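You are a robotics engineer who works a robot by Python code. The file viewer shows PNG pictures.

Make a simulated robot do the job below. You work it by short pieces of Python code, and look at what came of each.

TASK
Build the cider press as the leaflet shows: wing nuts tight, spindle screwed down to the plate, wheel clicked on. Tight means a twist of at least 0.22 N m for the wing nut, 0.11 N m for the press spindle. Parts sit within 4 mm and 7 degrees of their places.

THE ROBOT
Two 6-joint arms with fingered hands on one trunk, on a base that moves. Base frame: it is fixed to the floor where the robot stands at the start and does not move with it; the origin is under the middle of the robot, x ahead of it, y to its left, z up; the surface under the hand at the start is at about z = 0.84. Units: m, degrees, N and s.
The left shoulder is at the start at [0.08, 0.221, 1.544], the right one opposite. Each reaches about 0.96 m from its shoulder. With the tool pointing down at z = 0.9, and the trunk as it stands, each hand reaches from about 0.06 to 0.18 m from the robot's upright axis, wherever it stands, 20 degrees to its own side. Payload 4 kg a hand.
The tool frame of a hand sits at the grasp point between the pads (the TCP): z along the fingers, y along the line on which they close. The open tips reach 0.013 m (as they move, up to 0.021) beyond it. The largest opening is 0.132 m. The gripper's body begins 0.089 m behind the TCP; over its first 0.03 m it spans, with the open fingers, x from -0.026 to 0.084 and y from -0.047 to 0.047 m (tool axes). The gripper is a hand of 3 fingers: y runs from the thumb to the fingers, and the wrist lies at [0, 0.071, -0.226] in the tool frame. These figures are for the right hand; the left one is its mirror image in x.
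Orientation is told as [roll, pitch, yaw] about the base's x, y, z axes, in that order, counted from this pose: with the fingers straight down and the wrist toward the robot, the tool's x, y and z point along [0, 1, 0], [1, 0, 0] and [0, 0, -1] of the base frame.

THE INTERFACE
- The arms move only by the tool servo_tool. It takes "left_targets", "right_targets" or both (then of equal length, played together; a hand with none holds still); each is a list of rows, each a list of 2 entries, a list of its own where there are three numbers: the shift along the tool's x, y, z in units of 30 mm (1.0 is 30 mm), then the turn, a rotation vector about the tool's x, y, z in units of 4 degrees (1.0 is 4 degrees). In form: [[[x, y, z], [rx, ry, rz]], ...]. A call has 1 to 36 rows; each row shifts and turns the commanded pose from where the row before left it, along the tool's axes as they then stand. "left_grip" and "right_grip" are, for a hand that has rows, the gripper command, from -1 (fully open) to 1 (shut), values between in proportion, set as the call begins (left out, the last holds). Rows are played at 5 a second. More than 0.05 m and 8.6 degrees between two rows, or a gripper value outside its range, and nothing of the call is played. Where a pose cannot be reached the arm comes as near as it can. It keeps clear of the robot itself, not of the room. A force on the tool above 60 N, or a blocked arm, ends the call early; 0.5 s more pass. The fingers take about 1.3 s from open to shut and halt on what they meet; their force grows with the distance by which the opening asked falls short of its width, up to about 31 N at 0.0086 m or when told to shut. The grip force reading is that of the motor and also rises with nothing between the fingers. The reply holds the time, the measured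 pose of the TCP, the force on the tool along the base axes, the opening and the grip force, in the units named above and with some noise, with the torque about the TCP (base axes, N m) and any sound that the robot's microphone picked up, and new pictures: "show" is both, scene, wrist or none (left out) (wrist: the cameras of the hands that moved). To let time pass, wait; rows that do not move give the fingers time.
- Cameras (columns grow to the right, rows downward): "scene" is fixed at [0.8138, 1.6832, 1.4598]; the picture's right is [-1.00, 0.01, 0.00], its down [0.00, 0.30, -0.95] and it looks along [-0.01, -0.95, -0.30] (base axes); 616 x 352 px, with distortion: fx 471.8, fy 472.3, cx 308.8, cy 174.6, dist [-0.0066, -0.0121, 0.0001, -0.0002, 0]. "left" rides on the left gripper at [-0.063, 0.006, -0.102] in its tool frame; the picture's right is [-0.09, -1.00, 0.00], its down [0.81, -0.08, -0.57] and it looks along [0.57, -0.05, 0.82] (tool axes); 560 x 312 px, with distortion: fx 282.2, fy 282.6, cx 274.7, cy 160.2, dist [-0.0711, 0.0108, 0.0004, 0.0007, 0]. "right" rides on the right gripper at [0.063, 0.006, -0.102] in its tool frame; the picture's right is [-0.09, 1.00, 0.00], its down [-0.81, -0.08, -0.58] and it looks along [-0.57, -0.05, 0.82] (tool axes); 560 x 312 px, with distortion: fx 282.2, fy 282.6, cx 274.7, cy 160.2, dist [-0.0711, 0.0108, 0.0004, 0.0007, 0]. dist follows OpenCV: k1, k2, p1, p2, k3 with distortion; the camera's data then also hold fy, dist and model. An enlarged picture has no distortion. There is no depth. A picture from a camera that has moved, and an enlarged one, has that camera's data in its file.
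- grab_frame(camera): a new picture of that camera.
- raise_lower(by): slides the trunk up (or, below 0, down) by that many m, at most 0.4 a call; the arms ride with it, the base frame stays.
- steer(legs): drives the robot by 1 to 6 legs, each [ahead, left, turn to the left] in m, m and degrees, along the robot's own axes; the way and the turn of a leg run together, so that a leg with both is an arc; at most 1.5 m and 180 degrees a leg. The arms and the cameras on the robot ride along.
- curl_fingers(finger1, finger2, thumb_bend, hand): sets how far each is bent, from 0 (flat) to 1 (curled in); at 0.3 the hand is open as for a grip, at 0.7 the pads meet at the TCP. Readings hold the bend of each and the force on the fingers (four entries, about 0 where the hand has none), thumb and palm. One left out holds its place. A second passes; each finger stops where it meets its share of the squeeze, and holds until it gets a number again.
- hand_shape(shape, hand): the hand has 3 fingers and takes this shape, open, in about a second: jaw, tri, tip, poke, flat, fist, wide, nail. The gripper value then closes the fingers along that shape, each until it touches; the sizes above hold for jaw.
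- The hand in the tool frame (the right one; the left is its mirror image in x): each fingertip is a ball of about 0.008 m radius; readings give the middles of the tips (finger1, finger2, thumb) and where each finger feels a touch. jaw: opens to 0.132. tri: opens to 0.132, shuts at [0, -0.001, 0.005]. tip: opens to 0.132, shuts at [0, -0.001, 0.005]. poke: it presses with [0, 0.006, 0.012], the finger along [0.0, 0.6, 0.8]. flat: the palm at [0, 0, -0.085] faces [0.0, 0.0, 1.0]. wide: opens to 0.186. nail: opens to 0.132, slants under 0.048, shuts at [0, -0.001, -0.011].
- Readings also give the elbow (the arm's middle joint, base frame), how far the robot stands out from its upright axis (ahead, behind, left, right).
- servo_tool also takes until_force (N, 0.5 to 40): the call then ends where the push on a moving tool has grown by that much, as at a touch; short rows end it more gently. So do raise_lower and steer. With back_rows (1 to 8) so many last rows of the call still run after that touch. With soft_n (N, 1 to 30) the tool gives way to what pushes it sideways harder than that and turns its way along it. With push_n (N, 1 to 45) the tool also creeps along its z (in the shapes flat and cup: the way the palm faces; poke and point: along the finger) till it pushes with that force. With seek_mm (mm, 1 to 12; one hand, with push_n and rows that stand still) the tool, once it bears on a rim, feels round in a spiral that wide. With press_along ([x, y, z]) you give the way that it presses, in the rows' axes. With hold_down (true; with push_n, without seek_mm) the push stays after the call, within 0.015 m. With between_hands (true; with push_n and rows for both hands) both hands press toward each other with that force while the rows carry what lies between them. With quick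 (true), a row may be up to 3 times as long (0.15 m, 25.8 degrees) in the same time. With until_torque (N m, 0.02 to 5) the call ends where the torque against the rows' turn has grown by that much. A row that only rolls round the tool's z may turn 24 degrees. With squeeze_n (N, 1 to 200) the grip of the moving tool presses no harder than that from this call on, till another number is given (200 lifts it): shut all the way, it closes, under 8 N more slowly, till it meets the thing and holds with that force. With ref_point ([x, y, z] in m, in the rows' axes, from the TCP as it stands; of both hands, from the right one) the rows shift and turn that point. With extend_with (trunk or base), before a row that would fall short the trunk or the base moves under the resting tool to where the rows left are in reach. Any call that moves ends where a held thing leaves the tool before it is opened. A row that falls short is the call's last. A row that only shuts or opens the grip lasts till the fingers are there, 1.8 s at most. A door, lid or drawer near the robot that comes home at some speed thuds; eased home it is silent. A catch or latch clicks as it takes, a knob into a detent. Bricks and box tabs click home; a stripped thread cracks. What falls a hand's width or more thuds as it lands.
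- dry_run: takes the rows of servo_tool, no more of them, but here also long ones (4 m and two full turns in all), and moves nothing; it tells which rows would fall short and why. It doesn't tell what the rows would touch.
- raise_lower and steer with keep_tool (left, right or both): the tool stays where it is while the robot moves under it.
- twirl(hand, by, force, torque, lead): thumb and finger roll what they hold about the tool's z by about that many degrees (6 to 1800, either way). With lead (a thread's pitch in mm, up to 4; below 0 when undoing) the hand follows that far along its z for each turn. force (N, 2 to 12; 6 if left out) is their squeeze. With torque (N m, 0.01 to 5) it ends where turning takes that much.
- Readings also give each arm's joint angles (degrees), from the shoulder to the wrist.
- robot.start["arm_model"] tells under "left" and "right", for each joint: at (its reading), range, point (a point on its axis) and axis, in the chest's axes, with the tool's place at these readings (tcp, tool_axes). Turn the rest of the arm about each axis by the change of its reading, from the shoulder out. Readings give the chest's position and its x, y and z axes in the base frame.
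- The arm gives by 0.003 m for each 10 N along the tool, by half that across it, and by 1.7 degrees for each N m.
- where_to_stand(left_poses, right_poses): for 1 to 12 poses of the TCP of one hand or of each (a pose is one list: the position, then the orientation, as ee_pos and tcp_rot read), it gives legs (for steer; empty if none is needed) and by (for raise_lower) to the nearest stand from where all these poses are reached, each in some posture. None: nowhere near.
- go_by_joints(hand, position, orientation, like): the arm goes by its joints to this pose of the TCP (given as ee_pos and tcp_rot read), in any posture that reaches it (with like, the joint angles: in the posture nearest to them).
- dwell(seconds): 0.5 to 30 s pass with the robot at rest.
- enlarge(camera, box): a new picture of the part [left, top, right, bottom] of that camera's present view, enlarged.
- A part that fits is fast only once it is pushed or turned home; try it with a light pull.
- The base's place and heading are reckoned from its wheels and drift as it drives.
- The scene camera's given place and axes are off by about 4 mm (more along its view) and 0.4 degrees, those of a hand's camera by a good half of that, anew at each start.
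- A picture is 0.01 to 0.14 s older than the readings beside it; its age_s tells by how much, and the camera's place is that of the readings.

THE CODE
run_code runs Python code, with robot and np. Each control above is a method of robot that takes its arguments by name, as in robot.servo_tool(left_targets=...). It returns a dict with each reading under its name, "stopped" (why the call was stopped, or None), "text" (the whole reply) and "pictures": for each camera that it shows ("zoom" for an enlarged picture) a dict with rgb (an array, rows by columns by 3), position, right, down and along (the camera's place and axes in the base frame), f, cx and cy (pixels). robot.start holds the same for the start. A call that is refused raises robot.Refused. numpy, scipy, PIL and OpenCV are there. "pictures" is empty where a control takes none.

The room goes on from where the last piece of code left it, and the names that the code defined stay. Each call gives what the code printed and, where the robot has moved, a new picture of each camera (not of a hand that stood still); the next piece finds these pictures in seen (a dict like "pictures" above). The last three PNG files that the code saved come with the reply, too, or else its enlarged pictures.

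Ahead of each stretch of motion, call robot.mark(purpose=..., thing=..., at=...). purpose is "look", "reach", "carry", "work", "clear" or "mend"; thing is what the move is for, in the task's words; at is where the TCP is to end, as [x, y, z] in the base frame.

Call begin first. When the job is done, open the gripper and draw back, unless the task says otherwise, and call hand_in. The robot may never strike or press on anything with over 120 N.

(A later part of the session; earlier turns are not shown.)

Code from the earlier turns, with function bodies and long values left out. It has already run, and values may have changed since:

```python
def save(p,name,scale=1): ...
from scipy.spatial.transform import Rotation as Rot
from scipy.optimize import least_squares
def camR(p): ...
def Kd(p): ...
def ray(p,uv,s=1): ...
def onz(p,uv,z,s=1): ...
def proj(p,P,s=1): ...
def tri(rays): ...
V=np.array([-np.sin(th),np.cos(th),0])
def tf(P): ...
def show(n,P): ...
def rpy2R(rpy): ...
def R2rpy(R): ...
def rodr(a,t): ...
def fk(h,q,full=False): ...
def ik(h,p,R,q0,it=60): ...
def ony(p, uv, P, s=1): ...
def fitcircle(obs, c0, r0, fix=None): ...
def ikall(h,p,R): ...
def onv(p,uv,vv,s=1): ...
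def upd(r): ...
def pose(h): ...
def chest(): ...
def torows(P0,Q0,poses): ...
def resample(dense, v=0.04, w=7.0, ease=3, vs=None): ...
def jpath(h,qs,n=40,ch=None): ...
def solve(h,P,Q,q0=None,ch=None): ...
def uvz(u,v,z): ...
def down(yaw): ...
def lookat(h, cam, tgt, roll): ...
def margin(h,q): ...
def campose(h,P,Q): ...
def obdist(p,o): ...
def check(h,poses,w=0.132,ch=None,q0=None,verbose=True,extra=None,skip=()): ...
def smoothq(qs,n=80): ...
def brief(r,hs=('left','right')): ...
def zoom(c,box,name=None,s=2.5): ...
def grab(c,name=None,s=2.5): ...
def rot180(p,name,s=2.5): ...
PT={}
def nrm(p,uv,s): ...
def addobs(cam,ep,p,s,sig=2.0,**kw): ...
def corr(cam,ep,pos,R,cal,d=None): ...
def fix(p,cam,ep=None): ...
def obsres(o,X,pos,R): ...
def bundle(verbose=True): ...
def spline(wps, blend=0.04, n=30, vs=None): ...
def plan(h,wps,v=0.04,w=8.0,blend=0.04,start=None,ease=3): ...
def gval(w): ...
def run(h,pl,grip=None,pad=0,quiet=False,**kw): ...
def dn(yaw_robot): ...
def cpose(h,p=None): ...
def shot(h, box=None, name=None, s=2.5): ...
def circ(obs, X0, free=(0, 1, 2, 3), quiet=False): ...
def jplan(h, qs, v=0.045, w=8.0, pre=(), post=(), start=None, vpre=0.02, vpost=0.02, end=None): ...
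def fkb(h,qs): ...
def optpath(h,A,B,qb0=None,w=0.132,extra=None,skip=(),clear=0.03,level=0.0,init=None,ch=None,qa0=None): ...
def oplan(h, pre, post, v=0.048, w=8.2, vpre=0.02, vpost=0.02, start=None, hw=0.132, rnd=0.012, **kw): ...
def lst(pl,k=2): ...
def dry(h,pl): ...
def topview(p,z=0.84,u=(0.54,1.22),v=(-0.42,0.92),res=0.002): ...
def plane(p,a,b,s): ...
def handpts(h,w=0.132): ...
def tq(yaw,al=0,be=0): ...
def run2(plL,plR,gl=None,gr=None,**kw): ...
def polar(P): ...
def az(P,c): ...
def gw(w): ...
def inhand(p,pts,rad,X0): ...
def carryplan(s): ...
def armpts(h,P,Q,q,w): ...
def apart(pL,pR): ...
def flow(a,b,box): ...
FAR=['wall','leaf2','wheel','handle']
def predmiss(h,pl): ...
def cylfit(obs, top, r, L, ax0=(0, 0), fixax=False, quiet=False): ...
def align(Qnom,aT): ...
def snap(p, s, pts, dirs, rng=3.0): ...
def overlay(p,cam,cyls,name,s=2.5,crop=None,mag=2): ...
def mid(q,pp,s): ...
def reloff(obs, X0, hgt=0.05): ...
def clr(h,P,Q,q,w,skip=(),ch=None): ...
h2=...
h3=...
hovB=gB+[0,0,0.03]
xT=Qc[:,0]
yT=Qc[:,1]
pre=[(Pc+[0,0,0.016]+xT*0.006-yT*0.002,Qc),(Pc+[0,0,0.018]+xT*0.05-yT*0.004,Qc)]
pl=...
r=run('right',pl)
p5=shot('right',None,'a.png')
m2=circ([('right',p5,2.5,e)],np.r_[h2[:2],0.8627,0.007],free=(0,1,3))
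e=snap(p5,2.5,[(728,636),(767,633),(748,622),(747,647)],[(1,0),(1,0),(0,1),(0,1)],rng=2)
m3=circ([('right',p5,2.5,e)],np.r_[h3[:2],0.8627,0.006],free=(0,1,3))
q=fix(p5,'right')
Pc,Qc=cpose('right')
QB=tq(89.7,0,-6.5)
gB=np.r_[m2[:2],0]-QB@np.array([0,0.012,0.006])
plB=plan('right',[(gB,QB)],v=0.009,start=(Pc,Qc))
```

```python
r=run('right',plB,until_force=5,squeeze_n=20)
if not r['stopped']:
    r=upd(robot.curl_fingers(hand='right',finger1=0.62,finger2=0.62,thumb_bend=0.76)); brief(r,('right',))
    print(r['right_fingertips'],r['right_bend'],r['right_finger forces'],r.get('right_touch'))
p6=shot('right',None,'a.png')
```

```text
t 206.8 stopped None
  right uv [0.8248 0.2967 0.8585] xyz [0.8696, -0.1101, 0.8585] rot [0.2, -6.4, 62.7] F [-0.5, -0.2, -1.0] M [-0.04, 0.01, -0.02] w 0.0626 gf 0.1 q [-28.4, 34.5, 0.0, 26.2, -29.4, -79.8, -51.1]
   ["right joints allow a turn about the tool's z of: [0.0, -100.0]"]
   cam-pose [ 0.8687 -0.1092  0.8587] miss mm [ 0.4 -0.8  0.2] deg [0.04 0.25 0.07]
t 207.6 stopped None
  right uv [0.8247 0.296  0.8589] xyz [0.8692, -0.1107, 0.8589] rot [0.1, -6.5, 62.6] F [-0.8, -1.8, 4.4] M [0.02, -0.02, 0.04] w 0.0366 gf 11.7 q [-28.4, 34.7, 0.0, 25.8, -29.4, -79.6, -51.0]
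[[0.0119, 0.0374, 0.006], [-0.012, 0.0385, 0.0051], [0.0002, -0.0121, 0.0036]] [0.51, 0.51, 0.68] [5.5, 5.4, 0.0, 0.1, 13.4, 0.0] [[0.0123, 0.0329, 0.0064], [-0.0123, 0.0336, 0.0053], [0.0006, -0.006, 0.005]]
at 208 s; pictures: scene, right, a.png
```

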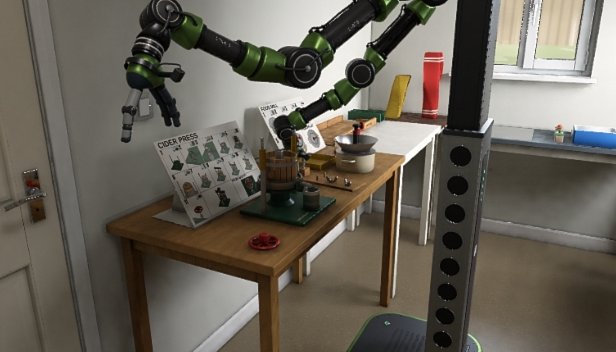

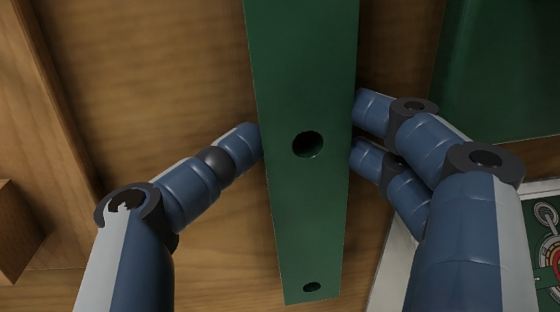

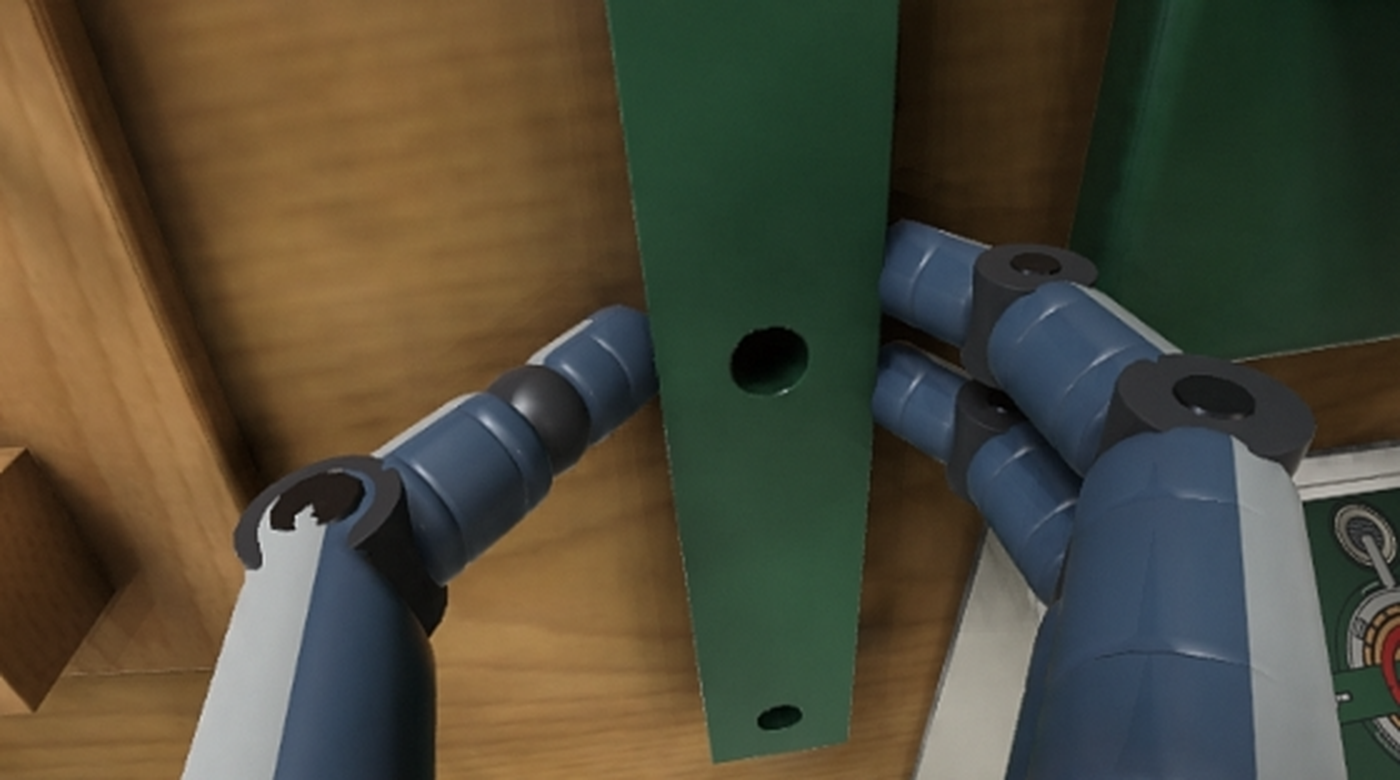

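```python
Pc,Qc=cpose('right')
def beamfit(p,e2,e3,sides,X0,R0,s=2.5,fixlevel=False):
    # pose of the beam's top face (origin at the middle hole, x toward the far hole) from one picture
    q=fix(p,'right'); o=q['position']; R=camR(q)
    def res(x):
        c=X0+x[:3]; Rb=Rot.from_rotvec(x[3:6]).as_matrix()@R0; out=[]
        def loc(pts):
            v=np.c_[nrm(p,pts,s),np.ones(len(pts))]@R.T; n=Rb[:,2]; t=((c-o)@n)/(v@n); return (o+v*t[:,None]-c)@Rb,t
        a,t=loc(e2); out.append((np.hypot(a[:,0],a[:,1])-RH2)/t*p['f'])
        a,t=loc(e3); out.append((np.hypot(a[:,0]-0.1073,a[:,1])-RH3)/t*p['f']*0.7)
        a,t=loc(sides); out.append((np.abs(a[:,1])-BW/2)/t*p['f'])
        out.append(x[3:6]*(300 if fixlevel else 5)*np.array([1,1,1])); return np.concatenate(out)
    so=least_squares(res,np.zeros(6),x_scale=1e-3); x=so.x
    return X0+x[:3],Rot.from_rotvec(x[3:6]).as_matrix()@R0,np.sqrt(np.mean(so.fun**2))
RH2,RH3,BW=0.0065,0.0056,0.0376
q=fix(p6,'right')
e2=snap(p6,2.5,[(730,362),(808,358),(769,326),(769,395)],[(1,0),(1,0),(0,1),(0,1)])
e3=snap(p6,2.5,[(757,719),(802,715),(780,705),(779,729)],[(1,0),(1,0),(0,1),(0,1)],rng=2)
sd=snap(p6,2.5,[(608,20),(635,220),(678,500),(708,740),(899,20),(890,190),(868,500),(850,720)],[(1,0)]*8)
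m2b=circ([('right',p6,2.5,e2)],m2,free=(0,1,3)); m3b=circ([('right',p6,2.5,e3)],m3,free=(0,1,3))
print([tf(onz(q,uv,0.8627,2.5)).round(4)[:2].tolist() for uv in sd])
bx=np.r_[m3b[:2]-m2b[:2],0]; bx/=np.linalg.norm(bx); Rb=np.c_[bx,np.cross([0,0,1.],bx),[0,0,1.]]
bT=Qc.T@(m2b[:3]-Pc); RbT=Qc.T@Rb; print(bT,RbT)
exB=np.array([np.r_[bT+RbT@np.array([x,0,-0.011]),0.021] for x in np.linspace(-0.115,0.115,11)])
tL=PT['topL'][:3]; tR=PT['topR'][:3]; px=(tL-tR)/np.linalg.norm(tL-tR); Rpost=np.c_[px,np.cross([0,0,1.],px),[0,0,1.]]
Qh=Rpost@RbT.T; Ph=(tL+tR)/2+[0,0,0.0217+0.008]-Qh@bT
print(tf(Ph),R2rpy(Qh))
plC=oplan('right',[(Pc+[0,0,0.035],Qc)],[(Ph+[0,0,0.012],Qh),(Ph,Qh)],hw=0.06,extra=exB,skip=FAR+['beam'],v=0.035,w=6,vpre=0.012,vpost=0.012,start=(Pc,Qc),clear=0.035,init=uvz(0,-0.05,0.08),level=0.5)
check('right',plC[1][4:-4],w=0.06,extra=exB,skip=['beam']); lst(plC,1); dry('right',plC)
```

```text
fit [ 0.8745 -0.0969  0.8627  0.0065] uv [0.8231 0.3107] rms px 0.1
fit [ 0.9695 -0.146   0.8627  0.0056] uv [0.9301 0.3101] rms px 0.3
[[0.7701, 0.2922], [0.7961, 0.2918], [0.8504, 0.2915], [0.9355, 0.2916], [0.774, 0.3293], [0.7966, 0.3293], [0.8581, 0.3291], [0.9371, 0.3288]]
[ 0.0012  0.0145 -0.0023] [[-1.     -0.0001  0.0014]
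 [ 0.0001  0.9936  0.1127]
 [-0.0014  0.1127 -0.9936]]
[0.7687 0.503  1.1453] [  0.08    -6.4688 152.4675]
right 16 rows; ik err 0.0000 margin 13 jump 24 q [ -46.   30.    0.   87.  -28.  -94. -135.] [('postR', (0.022, 15)), ('postL', (0.028, 15)), ('leaf1', (0.029, 0)), ('slvR', (0.039, 0)), ('table', (0.04, 0))]
    [0.824 0.297 0.863] [ 0. -6. 90.]
    [0.824 0.297 0.87 ] [ 0. -6. 90.]
    [0.824 0.297 0.882] [ 0. -6. 90.]
    [0.824 0.297 0.894] [ 0. -6. 90.]
    [0.822 0.288 0.908] [ 0. -6. 91.]
    [0.818 0.278 0.933] [-0. -5. 94.]
    [0.814 0.271 0.965] [-0. -3. 98.]
    [0.814 0.272 0.995] [ -0.  -1. 104.]
    [0.816 0.278 1.02 ] [ -0.  -1. 110.]
    [0.82  0.287 1.043] [ -0.  -1. 116.]
    [0.825 0.299 1.064] [ -0.  -1. 121.]
    [0.829 0.312 1.085] [ -0.  -1. 127.]
    [0.833 0.327 1.106] [ -0.  -1. 133.]
    [0.835 0.344 1.126] [  0.  -1. 139.]
    [0.836 0.364 1.145] [  0.  -1. 145.]
    [0.833 0.386 1.16 ] [  1.  -1. 150.]
    [0.826 0.41  1.171] [  1.  -1. 156.]
    [0.816 0.433 1.176] [  1.  -2. 162.]
    [0.804 0.456 1.175] [  1.  -3. 168.]
    [0.788 0.478 1.169] [  1.  -4. 173.]
    [0.776 0.494 1.162] [  0.  -5. 177.]
    [0.769 0.503 1.157] [  0.  -6. 179.]
    [0.769 0.503 1.149] [  0.  -6. 179.]
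    [0.769 0.503 1.145] [  0.  -6. 179.]
    [0.769 0.503 1.145] [  0.  -6. 179.]
dry: ['every row is in reach']
at 208 s; pictures: scene
```

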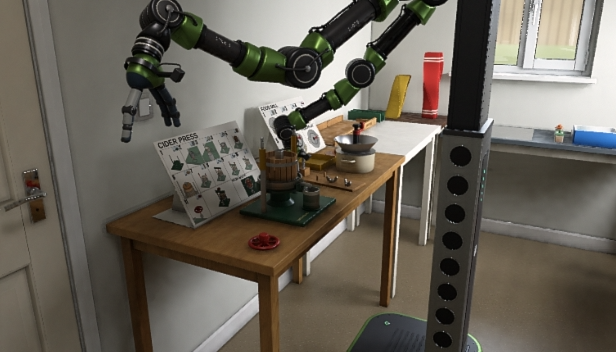

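```python
robot.mark(purpose='carry',thing='cross beam',at=[float(x) for x in Ph+[0,0,-0.047]])
s,ps=plC
r=run('right',(s,ps[:4]))
print(r['right_fingertips'],r['right_finger forces'],r.get('right_touch'))
p7=shot('right',None,'a.png')
e2n=snap(p7,2.5,e2,[(1,0),(1,0),(0,1),(0,1)],rng=4); e3n=snap(p7,2.5,e3,[(1,0),(1,0),(0,1),(0,1)],rng=2.5)
print(e2n-e2,e3n-e3)
g=lambda p:p['rgb'].astype(float).mean(2)
dark=g(p7)[141:147,304:311].mean(), g(p6)[141:147,304:311].mean(), g(p7)[285:288,309:314].mean(), g(p6)[285:288,309:314].mean(); print(dark)
if not r['stopped'] and np.abs(e2n-e2).max()<6 and np.abs(e3n-e3).max()<5.5 and r['right_finger_force']>10 and r['right_width']>0.03:
    r=run('right',(ps[3],ps[4:]))
    print(r['right_fingertips'],r['right_finger forces'],r.get('right_touch'))
    p8=shot('right',None,'a.png')
    s8=zoom('scene',[245,105,315,145],'b.png')
```

```text
t 209.0 stopped None
  right uv [0.8235 0.2974 0.8937] xyz [0.8687, -0.1089, 0.8937] rot [0.2, -6.3, 62.6] F [-0.2, 0.0, -5.8] M [-0.06, 0.05, 0.04] w 0.0366 gf 11.1 q [-28.5, 27.9, 0.0, 44.6, -29.0, -90.1, -56.7]
   ["right joints allow a turn about the tool's z of: [40.0, -100.0]"]
   cam-pose [ 0.8686 -0.1089  0.8935] miss mm [-0.4  1.1 -0.2] deg [-0.06  0.19 -0.03]
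[[0.0117, 0.0375, 0.0073], [-0.0118, 0.0394, 0.0059], [0.0002, -0.0121, 0.0036]] [5.8, 5.4, 0.0, 0.1, 11.3, 0.0] [[0.0106, 0.033, 0.0055], [-0.0115, 0.0324, 0.006], [0.0001, -0.0052, 0.0054]]
[[-0.5  0. ]
 [-0.7  0. ]
 [ 0.  -4.8]
 [ 0.  -4.5]] [[ 2.   0. ]
 [ 1.   0. ]
 [ 0.  -0.8]
 [ 0.   0.2]]
(np.float64(2.380952380952381), np.float64(1.26984126984127), np.float64(8.844444444444443), np.float64(13.0))
t 213.5 stopped None
  right uv [0.769  0.5043 1.1444] xyz [0.9141, 0.1002, 1.1444] rot [0.1, -6.6, 152.1] F [-0.1, 0.0, -5.5] M [-0.04, -0.06, 0.03] w 0.0366 gf 11.3 q [-48.9, 29.6, 0.0, 84.6, -24.9, -90.8, -135.9]
   ["right joints allow a turn about the tool's z of: [50.0, -30.0]"]
   cam-pose [0.9133 0.1003 1.1444] miss mm [ 0.   1.1 -0.9] deg [ 0.03  0.17 -0.27]
[[0.0117, 0.0375, 0.0073], [-0.0119, 0.0391, 0.0069], [0.0002, -0.0121, 0.0036]] [5.9, 5.5, 0.1, 0.0, 11.4, 0.1] [[0.0107, 0.033, 0.0063], [-0.0117, 0.0329, 0.0069], [0.0, -0.0048, 0.0049]]
at 213 s; pictures: scene, right, a.png, b.png
```

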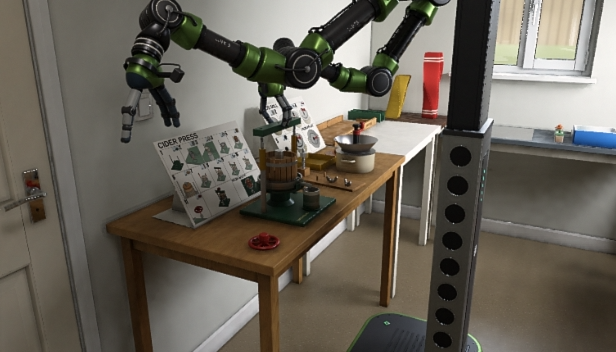

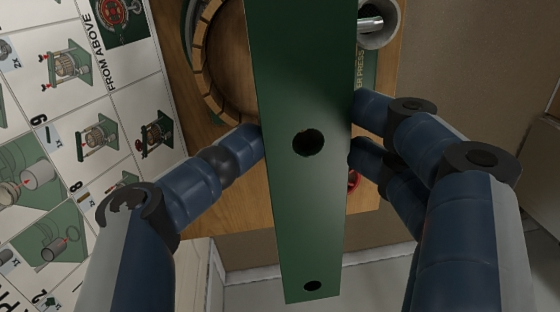

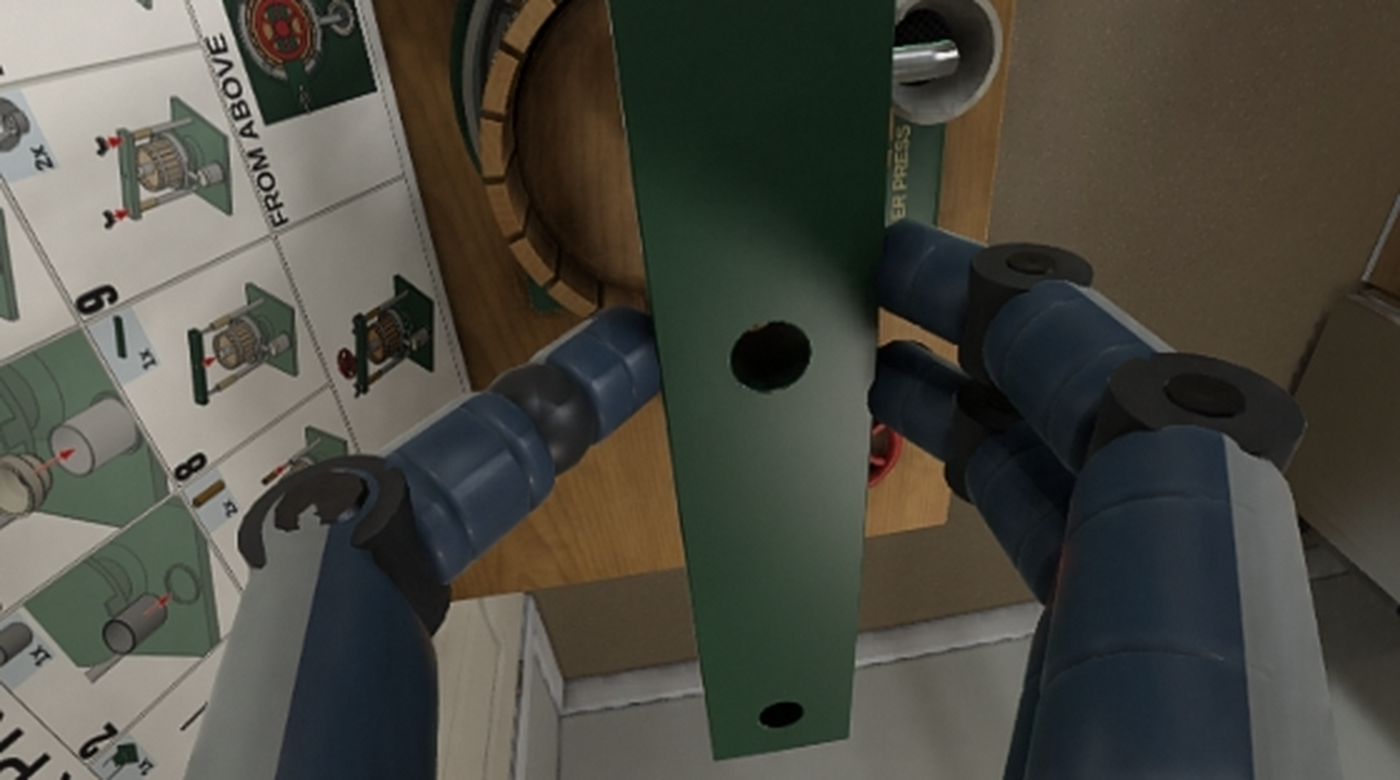

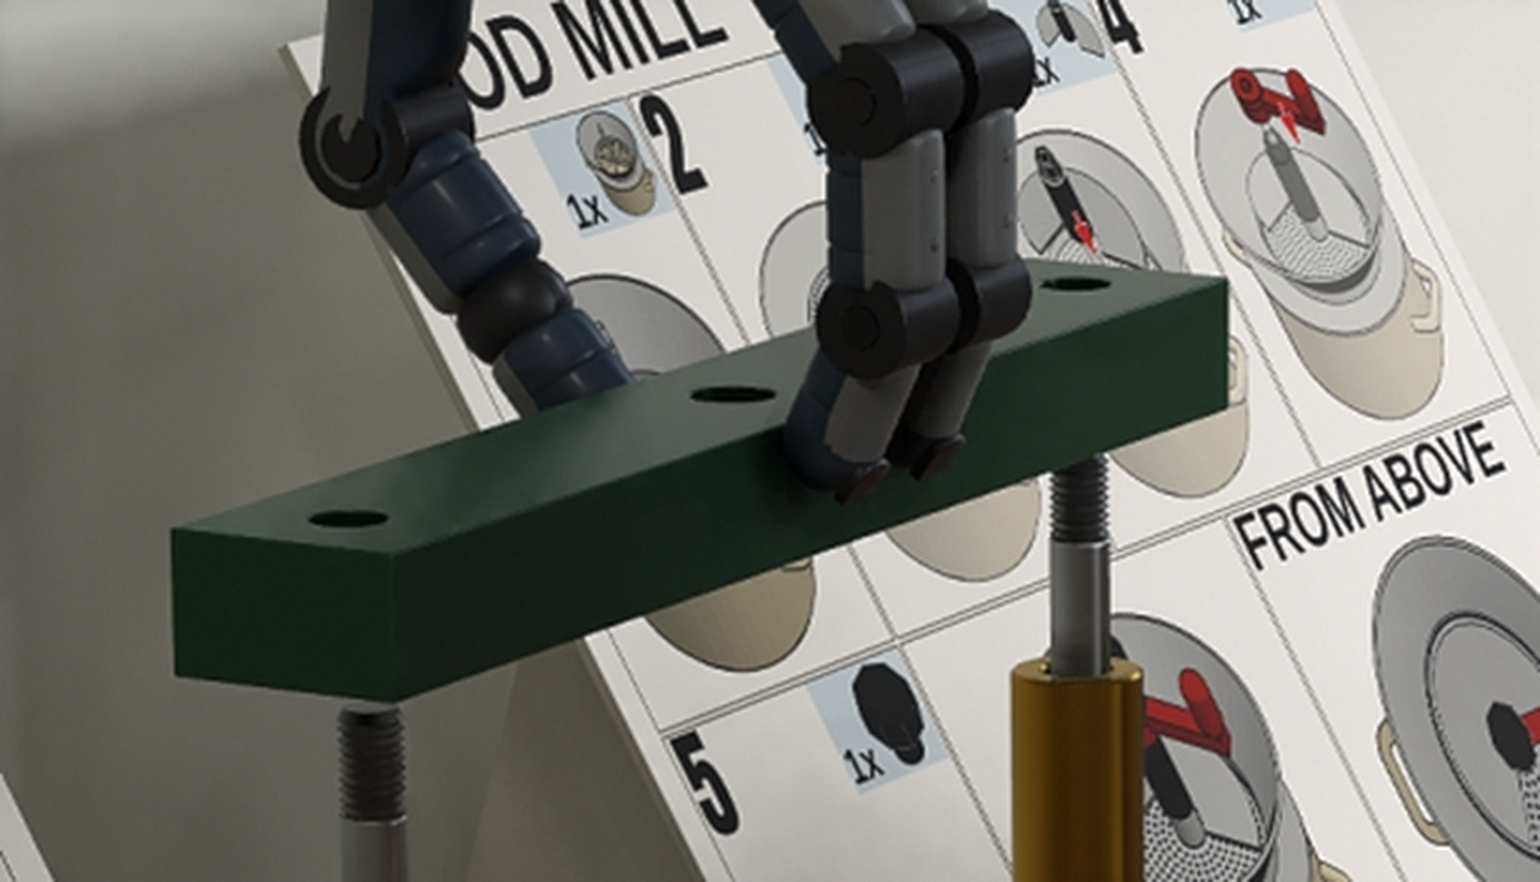

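```python
sL=zoom('scene',[245,122,280,146],'a.png')
sR=zoom('scene',[278,112,308,137],'b.png')
p8z=shot('right',[262,262,372,312],'c.png')
```

```text
at 213 s; pictures: a.png, b.png, c.png
```

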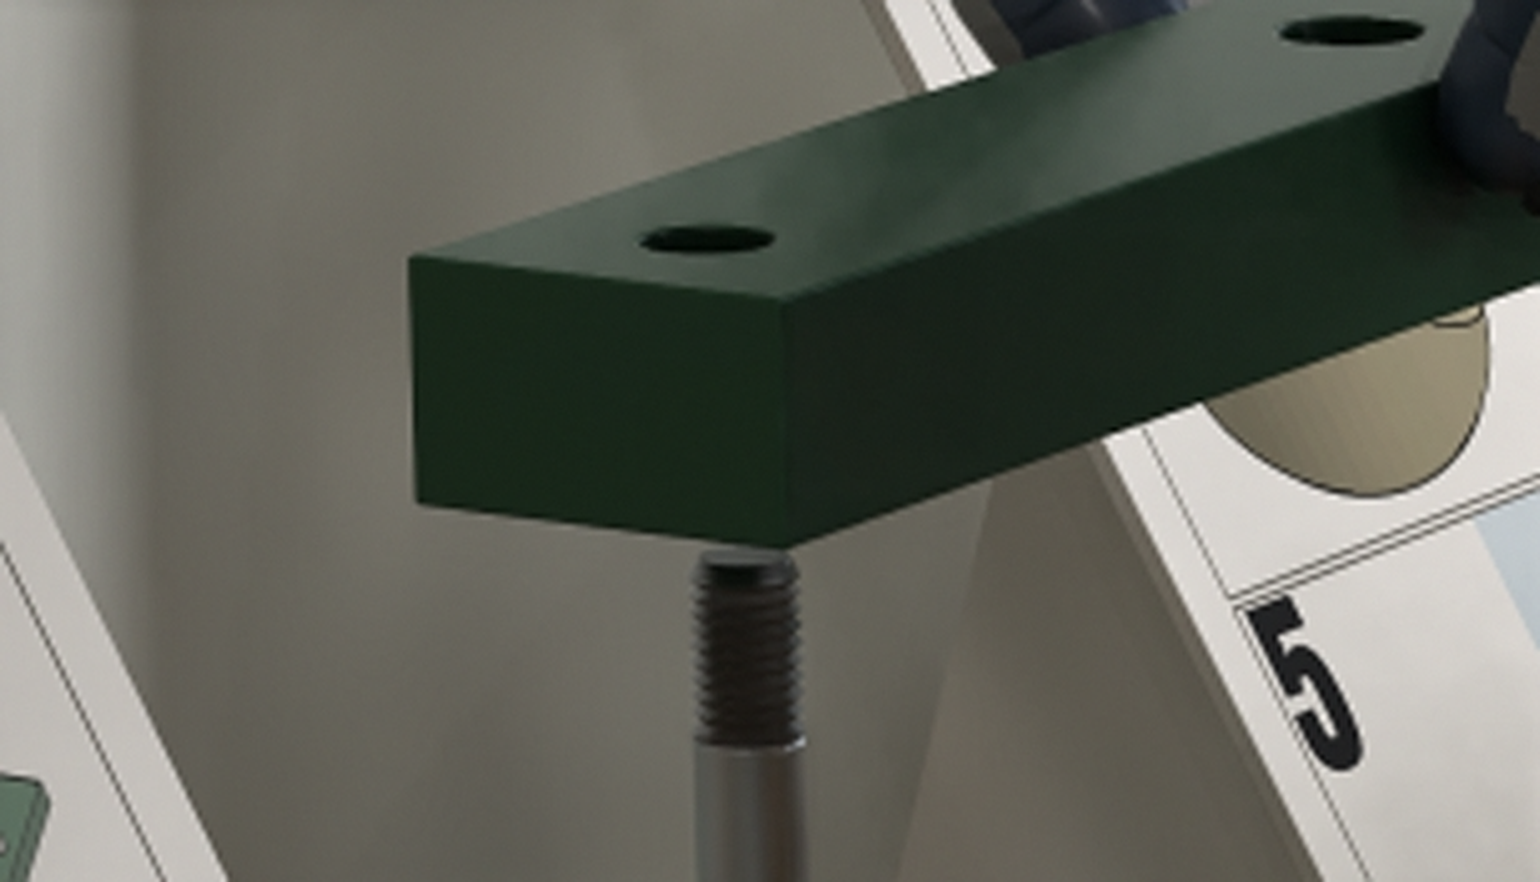

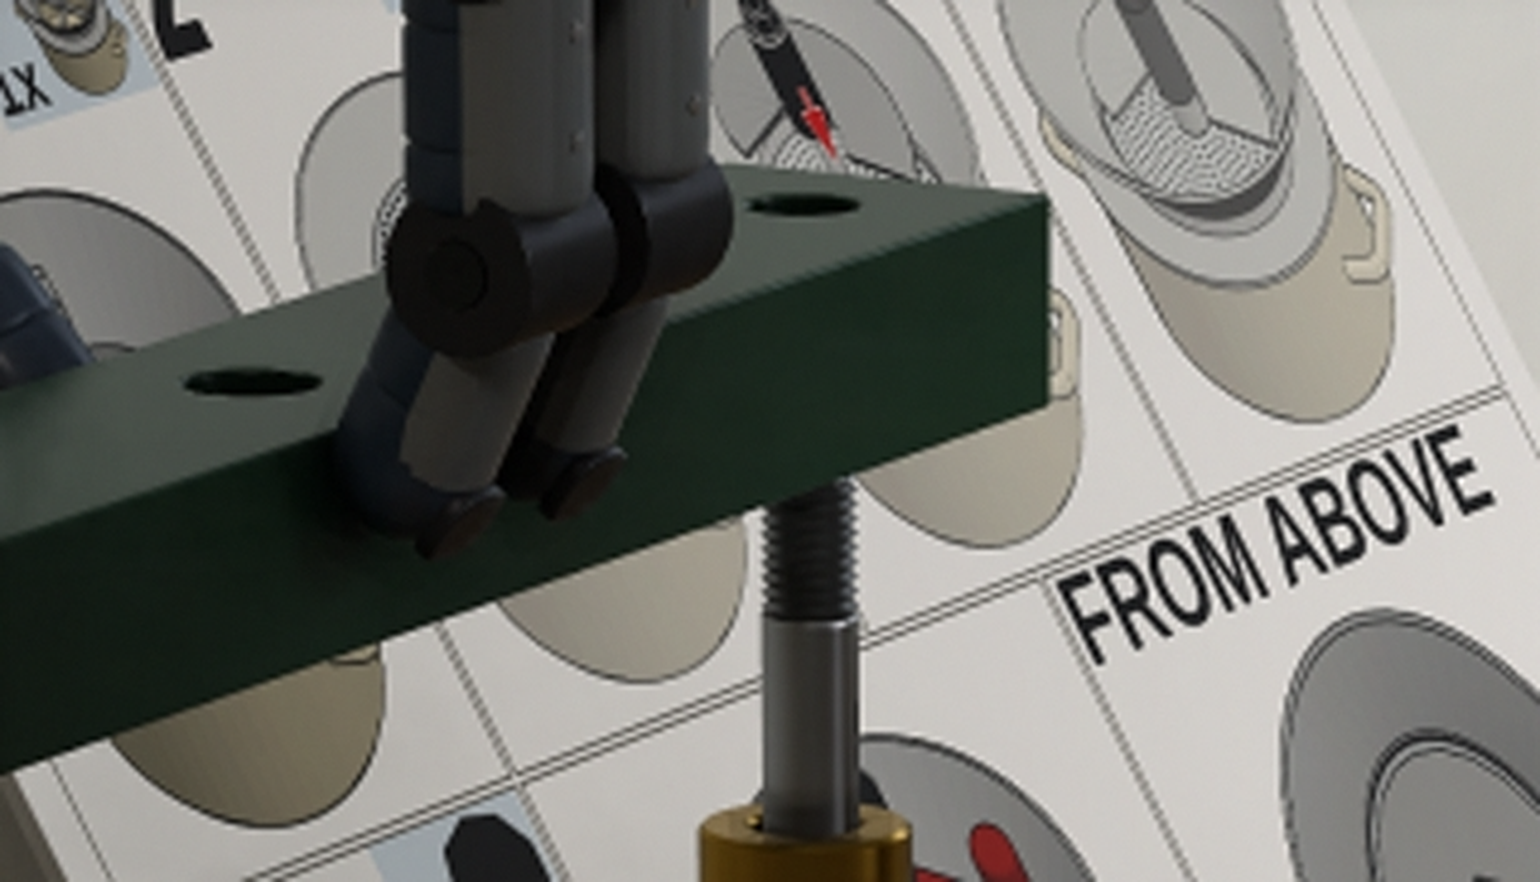

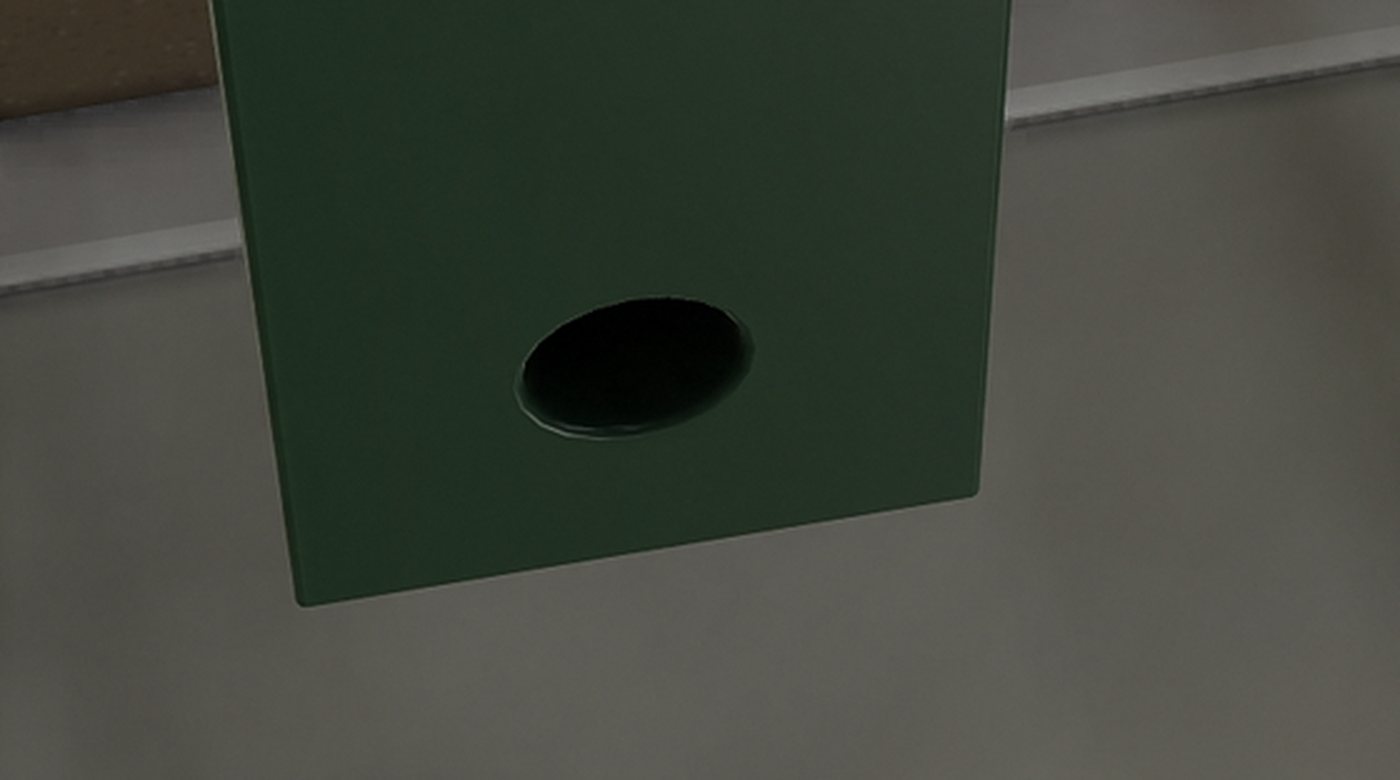

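```python
def pj(q,P,s=2.5):
    return np.atleast_2d(proj(q,np.atleast_2d(P),s))
def beam_joint(sobs,postobs,hobs,X0,R0,show=True):
    def res(x):
        c=X0+x[:3]; Rb=Rot.from_rotvec(x[3:6]).as_matrix()@R0; Lh,W,T,Hs=np.array([0.1255,0.038,0.0225,0.1073])+x[6:10]; out=[]
        def B(k): return c+Rb@np.array([k[0]*Lh if abs(k[0])==1 else np.sign(k[0])*Hs,k[1]*W/2,k[2]*T])
        for p,k,uv in sobs:
            q=fix(p,'scene'); out.append((pj(q,B(k))[0]-uv)/2.0)
        for p,k,uv,sg in hobs:
            q=fix(p,'right'); q=dict(q); Rr_=Rot.from_rotvec(x[13:16]).as_matrix(); q.update(position=q['position']+x[10:13],right=Rr_@q['right'],down=Rr_@q['down'],along=Rr_@q['along'])
            out.append((pj(q,B(k))[0]-uv)/sg)
        out+=[x[6:10]/0.001,x[10:13]/0.001,x[13:16]/0.003]
        return np.concatenate(out)
    o=least_squares(res,np.zeros(16),x_scale=1e-3); x=o.x
    c=X0+x[:3]; Rb=Rot.from_rotvec(x[3:6]).as_matrix()@R0; dims=np.array([0.1255,0.038,0.0225,0.1073])+x[6:10]
    if show: print('centre',c,'rot deg (beam axes)',np.degrees(R0.T@x[3:6]).round(2),'dims',dims,'cam',(x[10:13]*1000).round(1),np.degrees(x[13:16]).round(2),'\nres',o.fun.round(1))
    return c,Rb,dims
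sobs=[(sL,(1,-1,0),(409,256)),(sL,(1,1,0),(783,299)),(sL,(1,-1,-1),(415,502)),(sL,(1,1,-1),(789,549)),(sL,(0.5,0,0),(707,238)),(sL,(0,0,0),(1352,30)),
      (sR,(-1,1,0),(1049,194)),(sR,(-1,1,-1),(1050,403)),(sR,(-0.5,0,0),(804,205)),(sR,(0,0,0),(253,382))]
e2=snap(p8,2.5,[(730,358),(811,354),(771,321),(771,392)],[(1,0),(1,0),(0,1),(0,1)]); print(e2)
mh=circ([('right',p8,2.5,e2)],np.r_[0.900,0.105,1.148,0.007],free=(0,1,3)); uvm=pj(fix(p8,'right'),mh[:3])[0]; print(uvm)
hobs=[(p8,(0,0,0),uvm,1.0),(p8z,(0.5,0,0),(634,369),3),(p8z,(1,-1,0),(297,608),3),(p8z,(1,1,0),(980,496),3)]
cB,RB,dims=beam_joint(sobs,None,hobs,np.array([0.900,0.105,1.148]),Rpost)
qL=fix(sL,'scene'); qR=fix(sR,'scene')
for nm,q,p,pr_,t,sg in(('L',qL,sL,[(696,800),(806,800)],tL,1),('R',qR,sR,[(763,720),(860,720)],tR,-1)):
    e=snap(p,2.5,pr_,[(1,0)]*2); v=mid(q,e,2.5); o=q['position']; Pp=o+v*(t[1]-o[1])/v[1]
    hb=cB+RB@np.array([sg*dims[3],0,-dims[2]])
    print(nm,e.tolist(),'post at',Pp,'known',t,'hole bottom',hb,'uv',tf(hb),'post-hole mm',((Pp-hb)*1000)[:2].round(2))
```

```text
[[730.  358. ]
 [810.  354. ]
 [771.  321.8]
 [771.  389.5]]
fit [0.8998 0.1053 1.148  0.0066] uv [0.7539 0.5023] rms px 0.6
[770.181  356.8717]
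centre [0.9015 0.1071 1.1453] rot deg (beam axes) [-0.04 -0.41 -0.2 ] dims [0.1262 0.0379 0.0217 0.1086] cam [ 1.3  0.2 -0.2] [-0.06 -0.04 -0.05] 
res [-0.  -0.7 -0.2 -0.3  0.6  0.  -0.4 -0.3  0.2  1.   0.6  0.4  0.6 -0.4 -0.   0.5 -0.7 -0.4 -0.5  0.2 -0.1  0.4 -0.1 -0.1 -0.2  0.   0.3 -0.2  0.7 -0.1 -0.8
  1.3  1.3  0.2 -0.2 -0.4 -0.2 -0.3]
L [[694.3, 800.0], [802.2, 800.0]] post at [0.9502 0.1995 1.0955] known [0.9497 0.1995 1.1195] hole bottom [0.9521 0.2033 1.1244] uv [0.7561 0.6134 1.1244] post-hole mm [-1.9  -3.75]
R [[762.2, 720.0], [858.8, 720.0]] post at [0.8507 0.0098 1.091 ] known [0.8508 0.0098 1.1195] hole bottom [0.8511 0.0111 1.1228] uv [0.7533 0.3963 1.1228] post-hole mm [-0.47 -1.35]
at 213 s; pictures: none, as the robot has not moved
```

```python
Pc,Qc=cpose('right')
dR=Rot.from_euler('z',0.43,degrees=True).as_matrix()@Rot.from_rotvec(Rpost[:,1]*np.radians(0.41)).as_matrix()
Pn=cB+np.array([-0.0012,-0.0023,-0.0015])+dR@(Pc-cB); Qn=dR@Qc
r=run('right',((Pc,Qc),[(Pn,Qn)]),pad=1)
sL=zoom('scene',[245,122,280,146],'a.png')
sR=zoom('scene',[278,112,308,137],'b.png')
```

```text
t 214.0 stopped None
  right uv [0.7693 0.5012 1.1433] xyz [0.913, 0.0973, 1.1433] rot [0.6, -6.3, 152.6] F [0.8, -1.0, -5.9] M [-0.05, -0.09, 0.0] w 0.0366 gf 12.0 q [-48.8, 29.3, 0.0, 84.9, -25.2, -90.7, -136.6]
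   ["right joints allow a turn about the tool's z of: [50.0, -30.0]"]
   cam-pose [0.9131 0.0975 1.1435] miss mm [ 0.9 -0.6  0.7] deg [-0.19 -0.23  0.04]
at 214 s; pictures: scene, a.png, b.png
```

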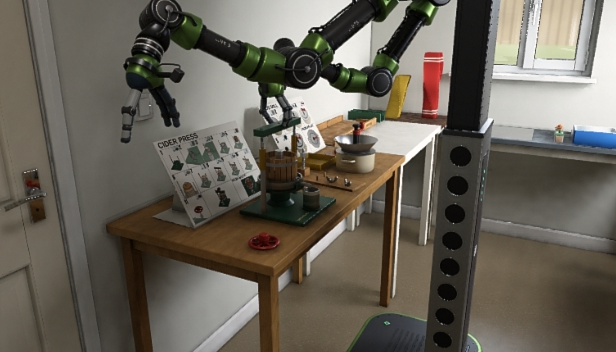

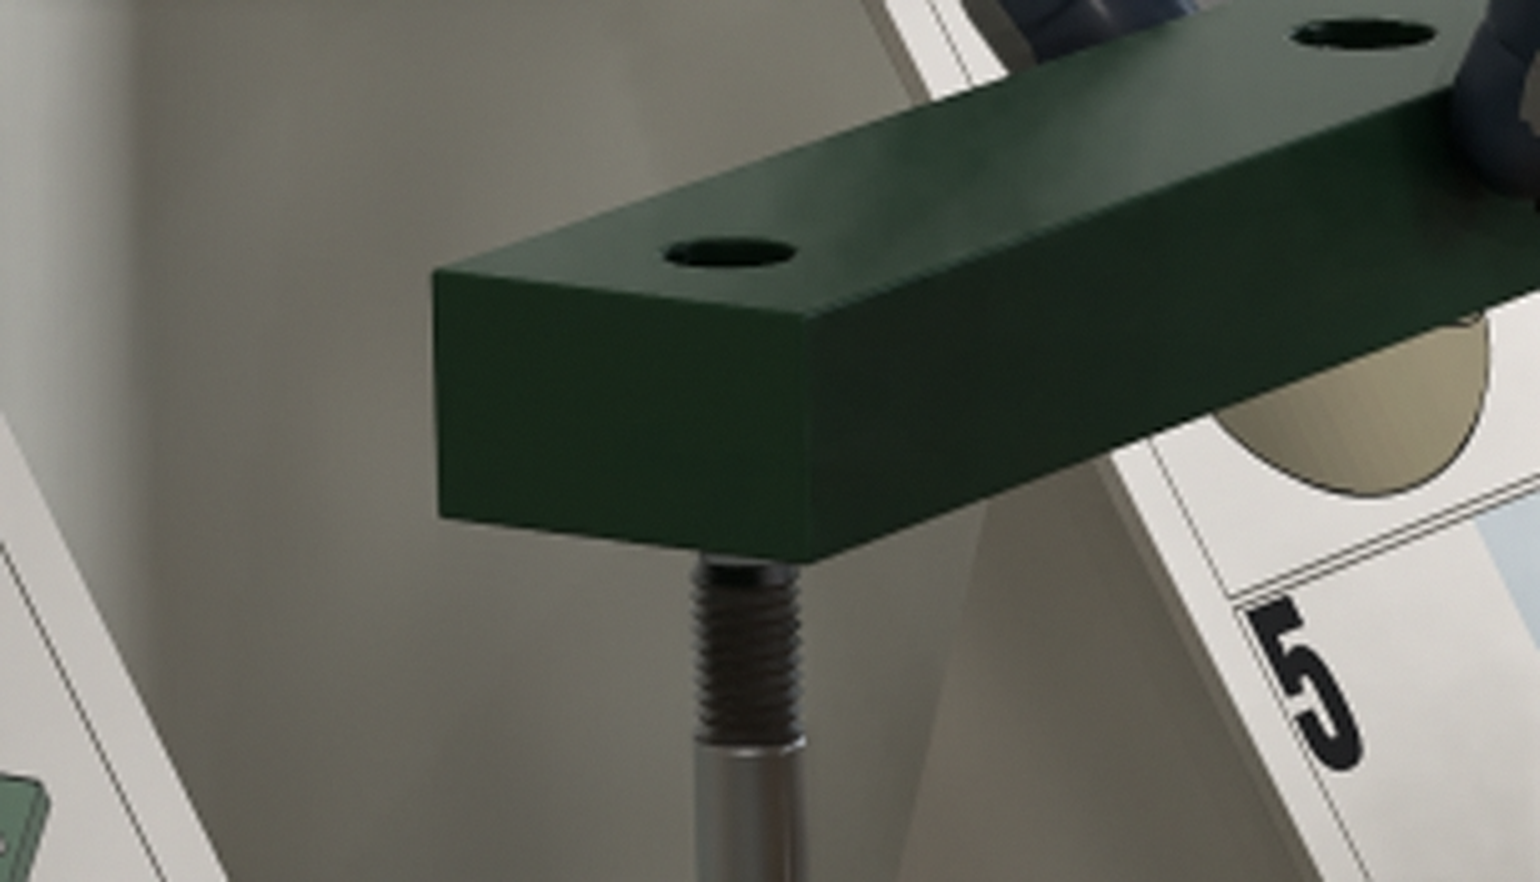

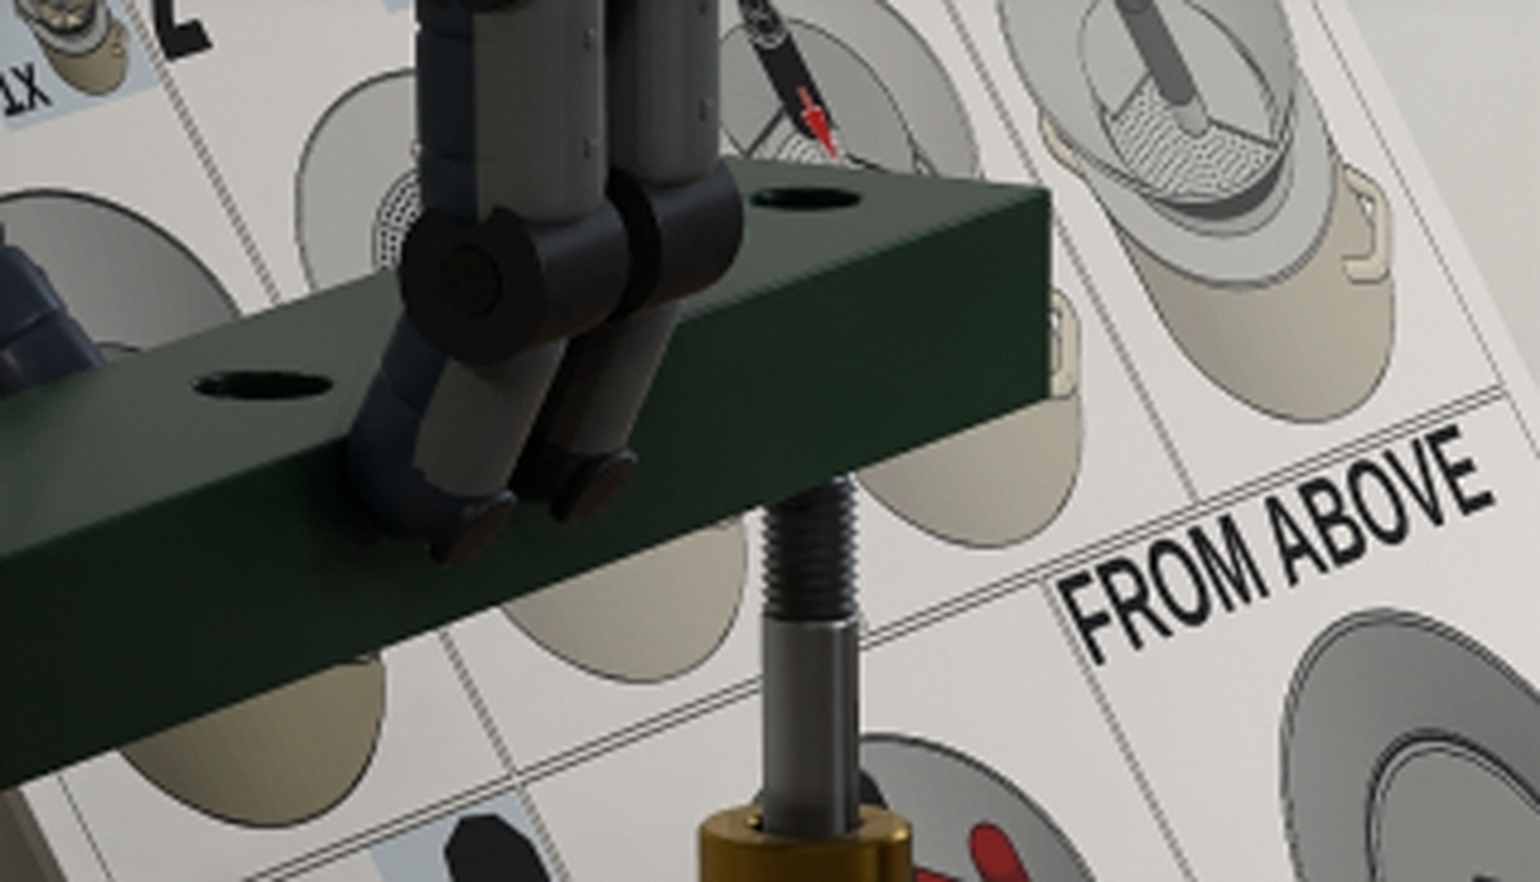

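```python
Pc,Qc=cpose('right')
Pn=Pc+np.array([-0.0004,0.0002,0])
zs=[0.001,0.003,0.005,0.007,0.009,0.012,0.016,0.021,0.026,0.031,0.036,0.040,0.043,0.045,0.047,0.049]
ps=[(Pn+[0,0,-z],Qc) for z in zs]
r=run('right',((Pc,Qc),ps),until_force=8)
print(r['right_fingertips'],r['right_finger forces'],r.get('right_touch'))
s9=zoom('scene',[245,115,315,155],'b.png')
```

```text
t 216.7 stopped stopped in row 11 (right hand): the force on the tool changed by as much as was asked; the commanded pose now lies on the row's line, as far along as the tool got
  right uv [0.7688 0.5014 1.1226] xyz [0.9126, 0.0977, 1.1226] rot [0.6, -6.3, 152.6] F [-0.2, -0.1, -5.2] M [-0.03, -0.05, 0.0] w 0.0364 gf 11.8 q [-48.9, 28.2, 0.0, 82.8, -25.2, -87.9, -135.3]
   ["right joints allow a turn about the tool's z of: [50.0, -30.0]", "stopped in row 11 (right hand): the force on the tool changed by as much as was asked; the commanded pose now lies on the row's line, as far along as the tool got"]
   cam-pose [0.9122 0.0982 1.1224] miss mm [-0.6  0.5 27.9] deg [-0.06 -0.05  0.  ]
[[0.0117, 0.0375, 0.0073], [-0.0119, 0.0391, 0.0069], [0.0002, -0.0121, 0.0036]] [6.1, 5.6, 0.1, 0.0, 11.7, 0.0] [[0.0119, 0.0328, 0.0056], [-0.012, 0.0331, 0.0058], [-0.0004, -0.0045, 0.0053]]
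at 217 s; pictures: scene, right, b.png
```

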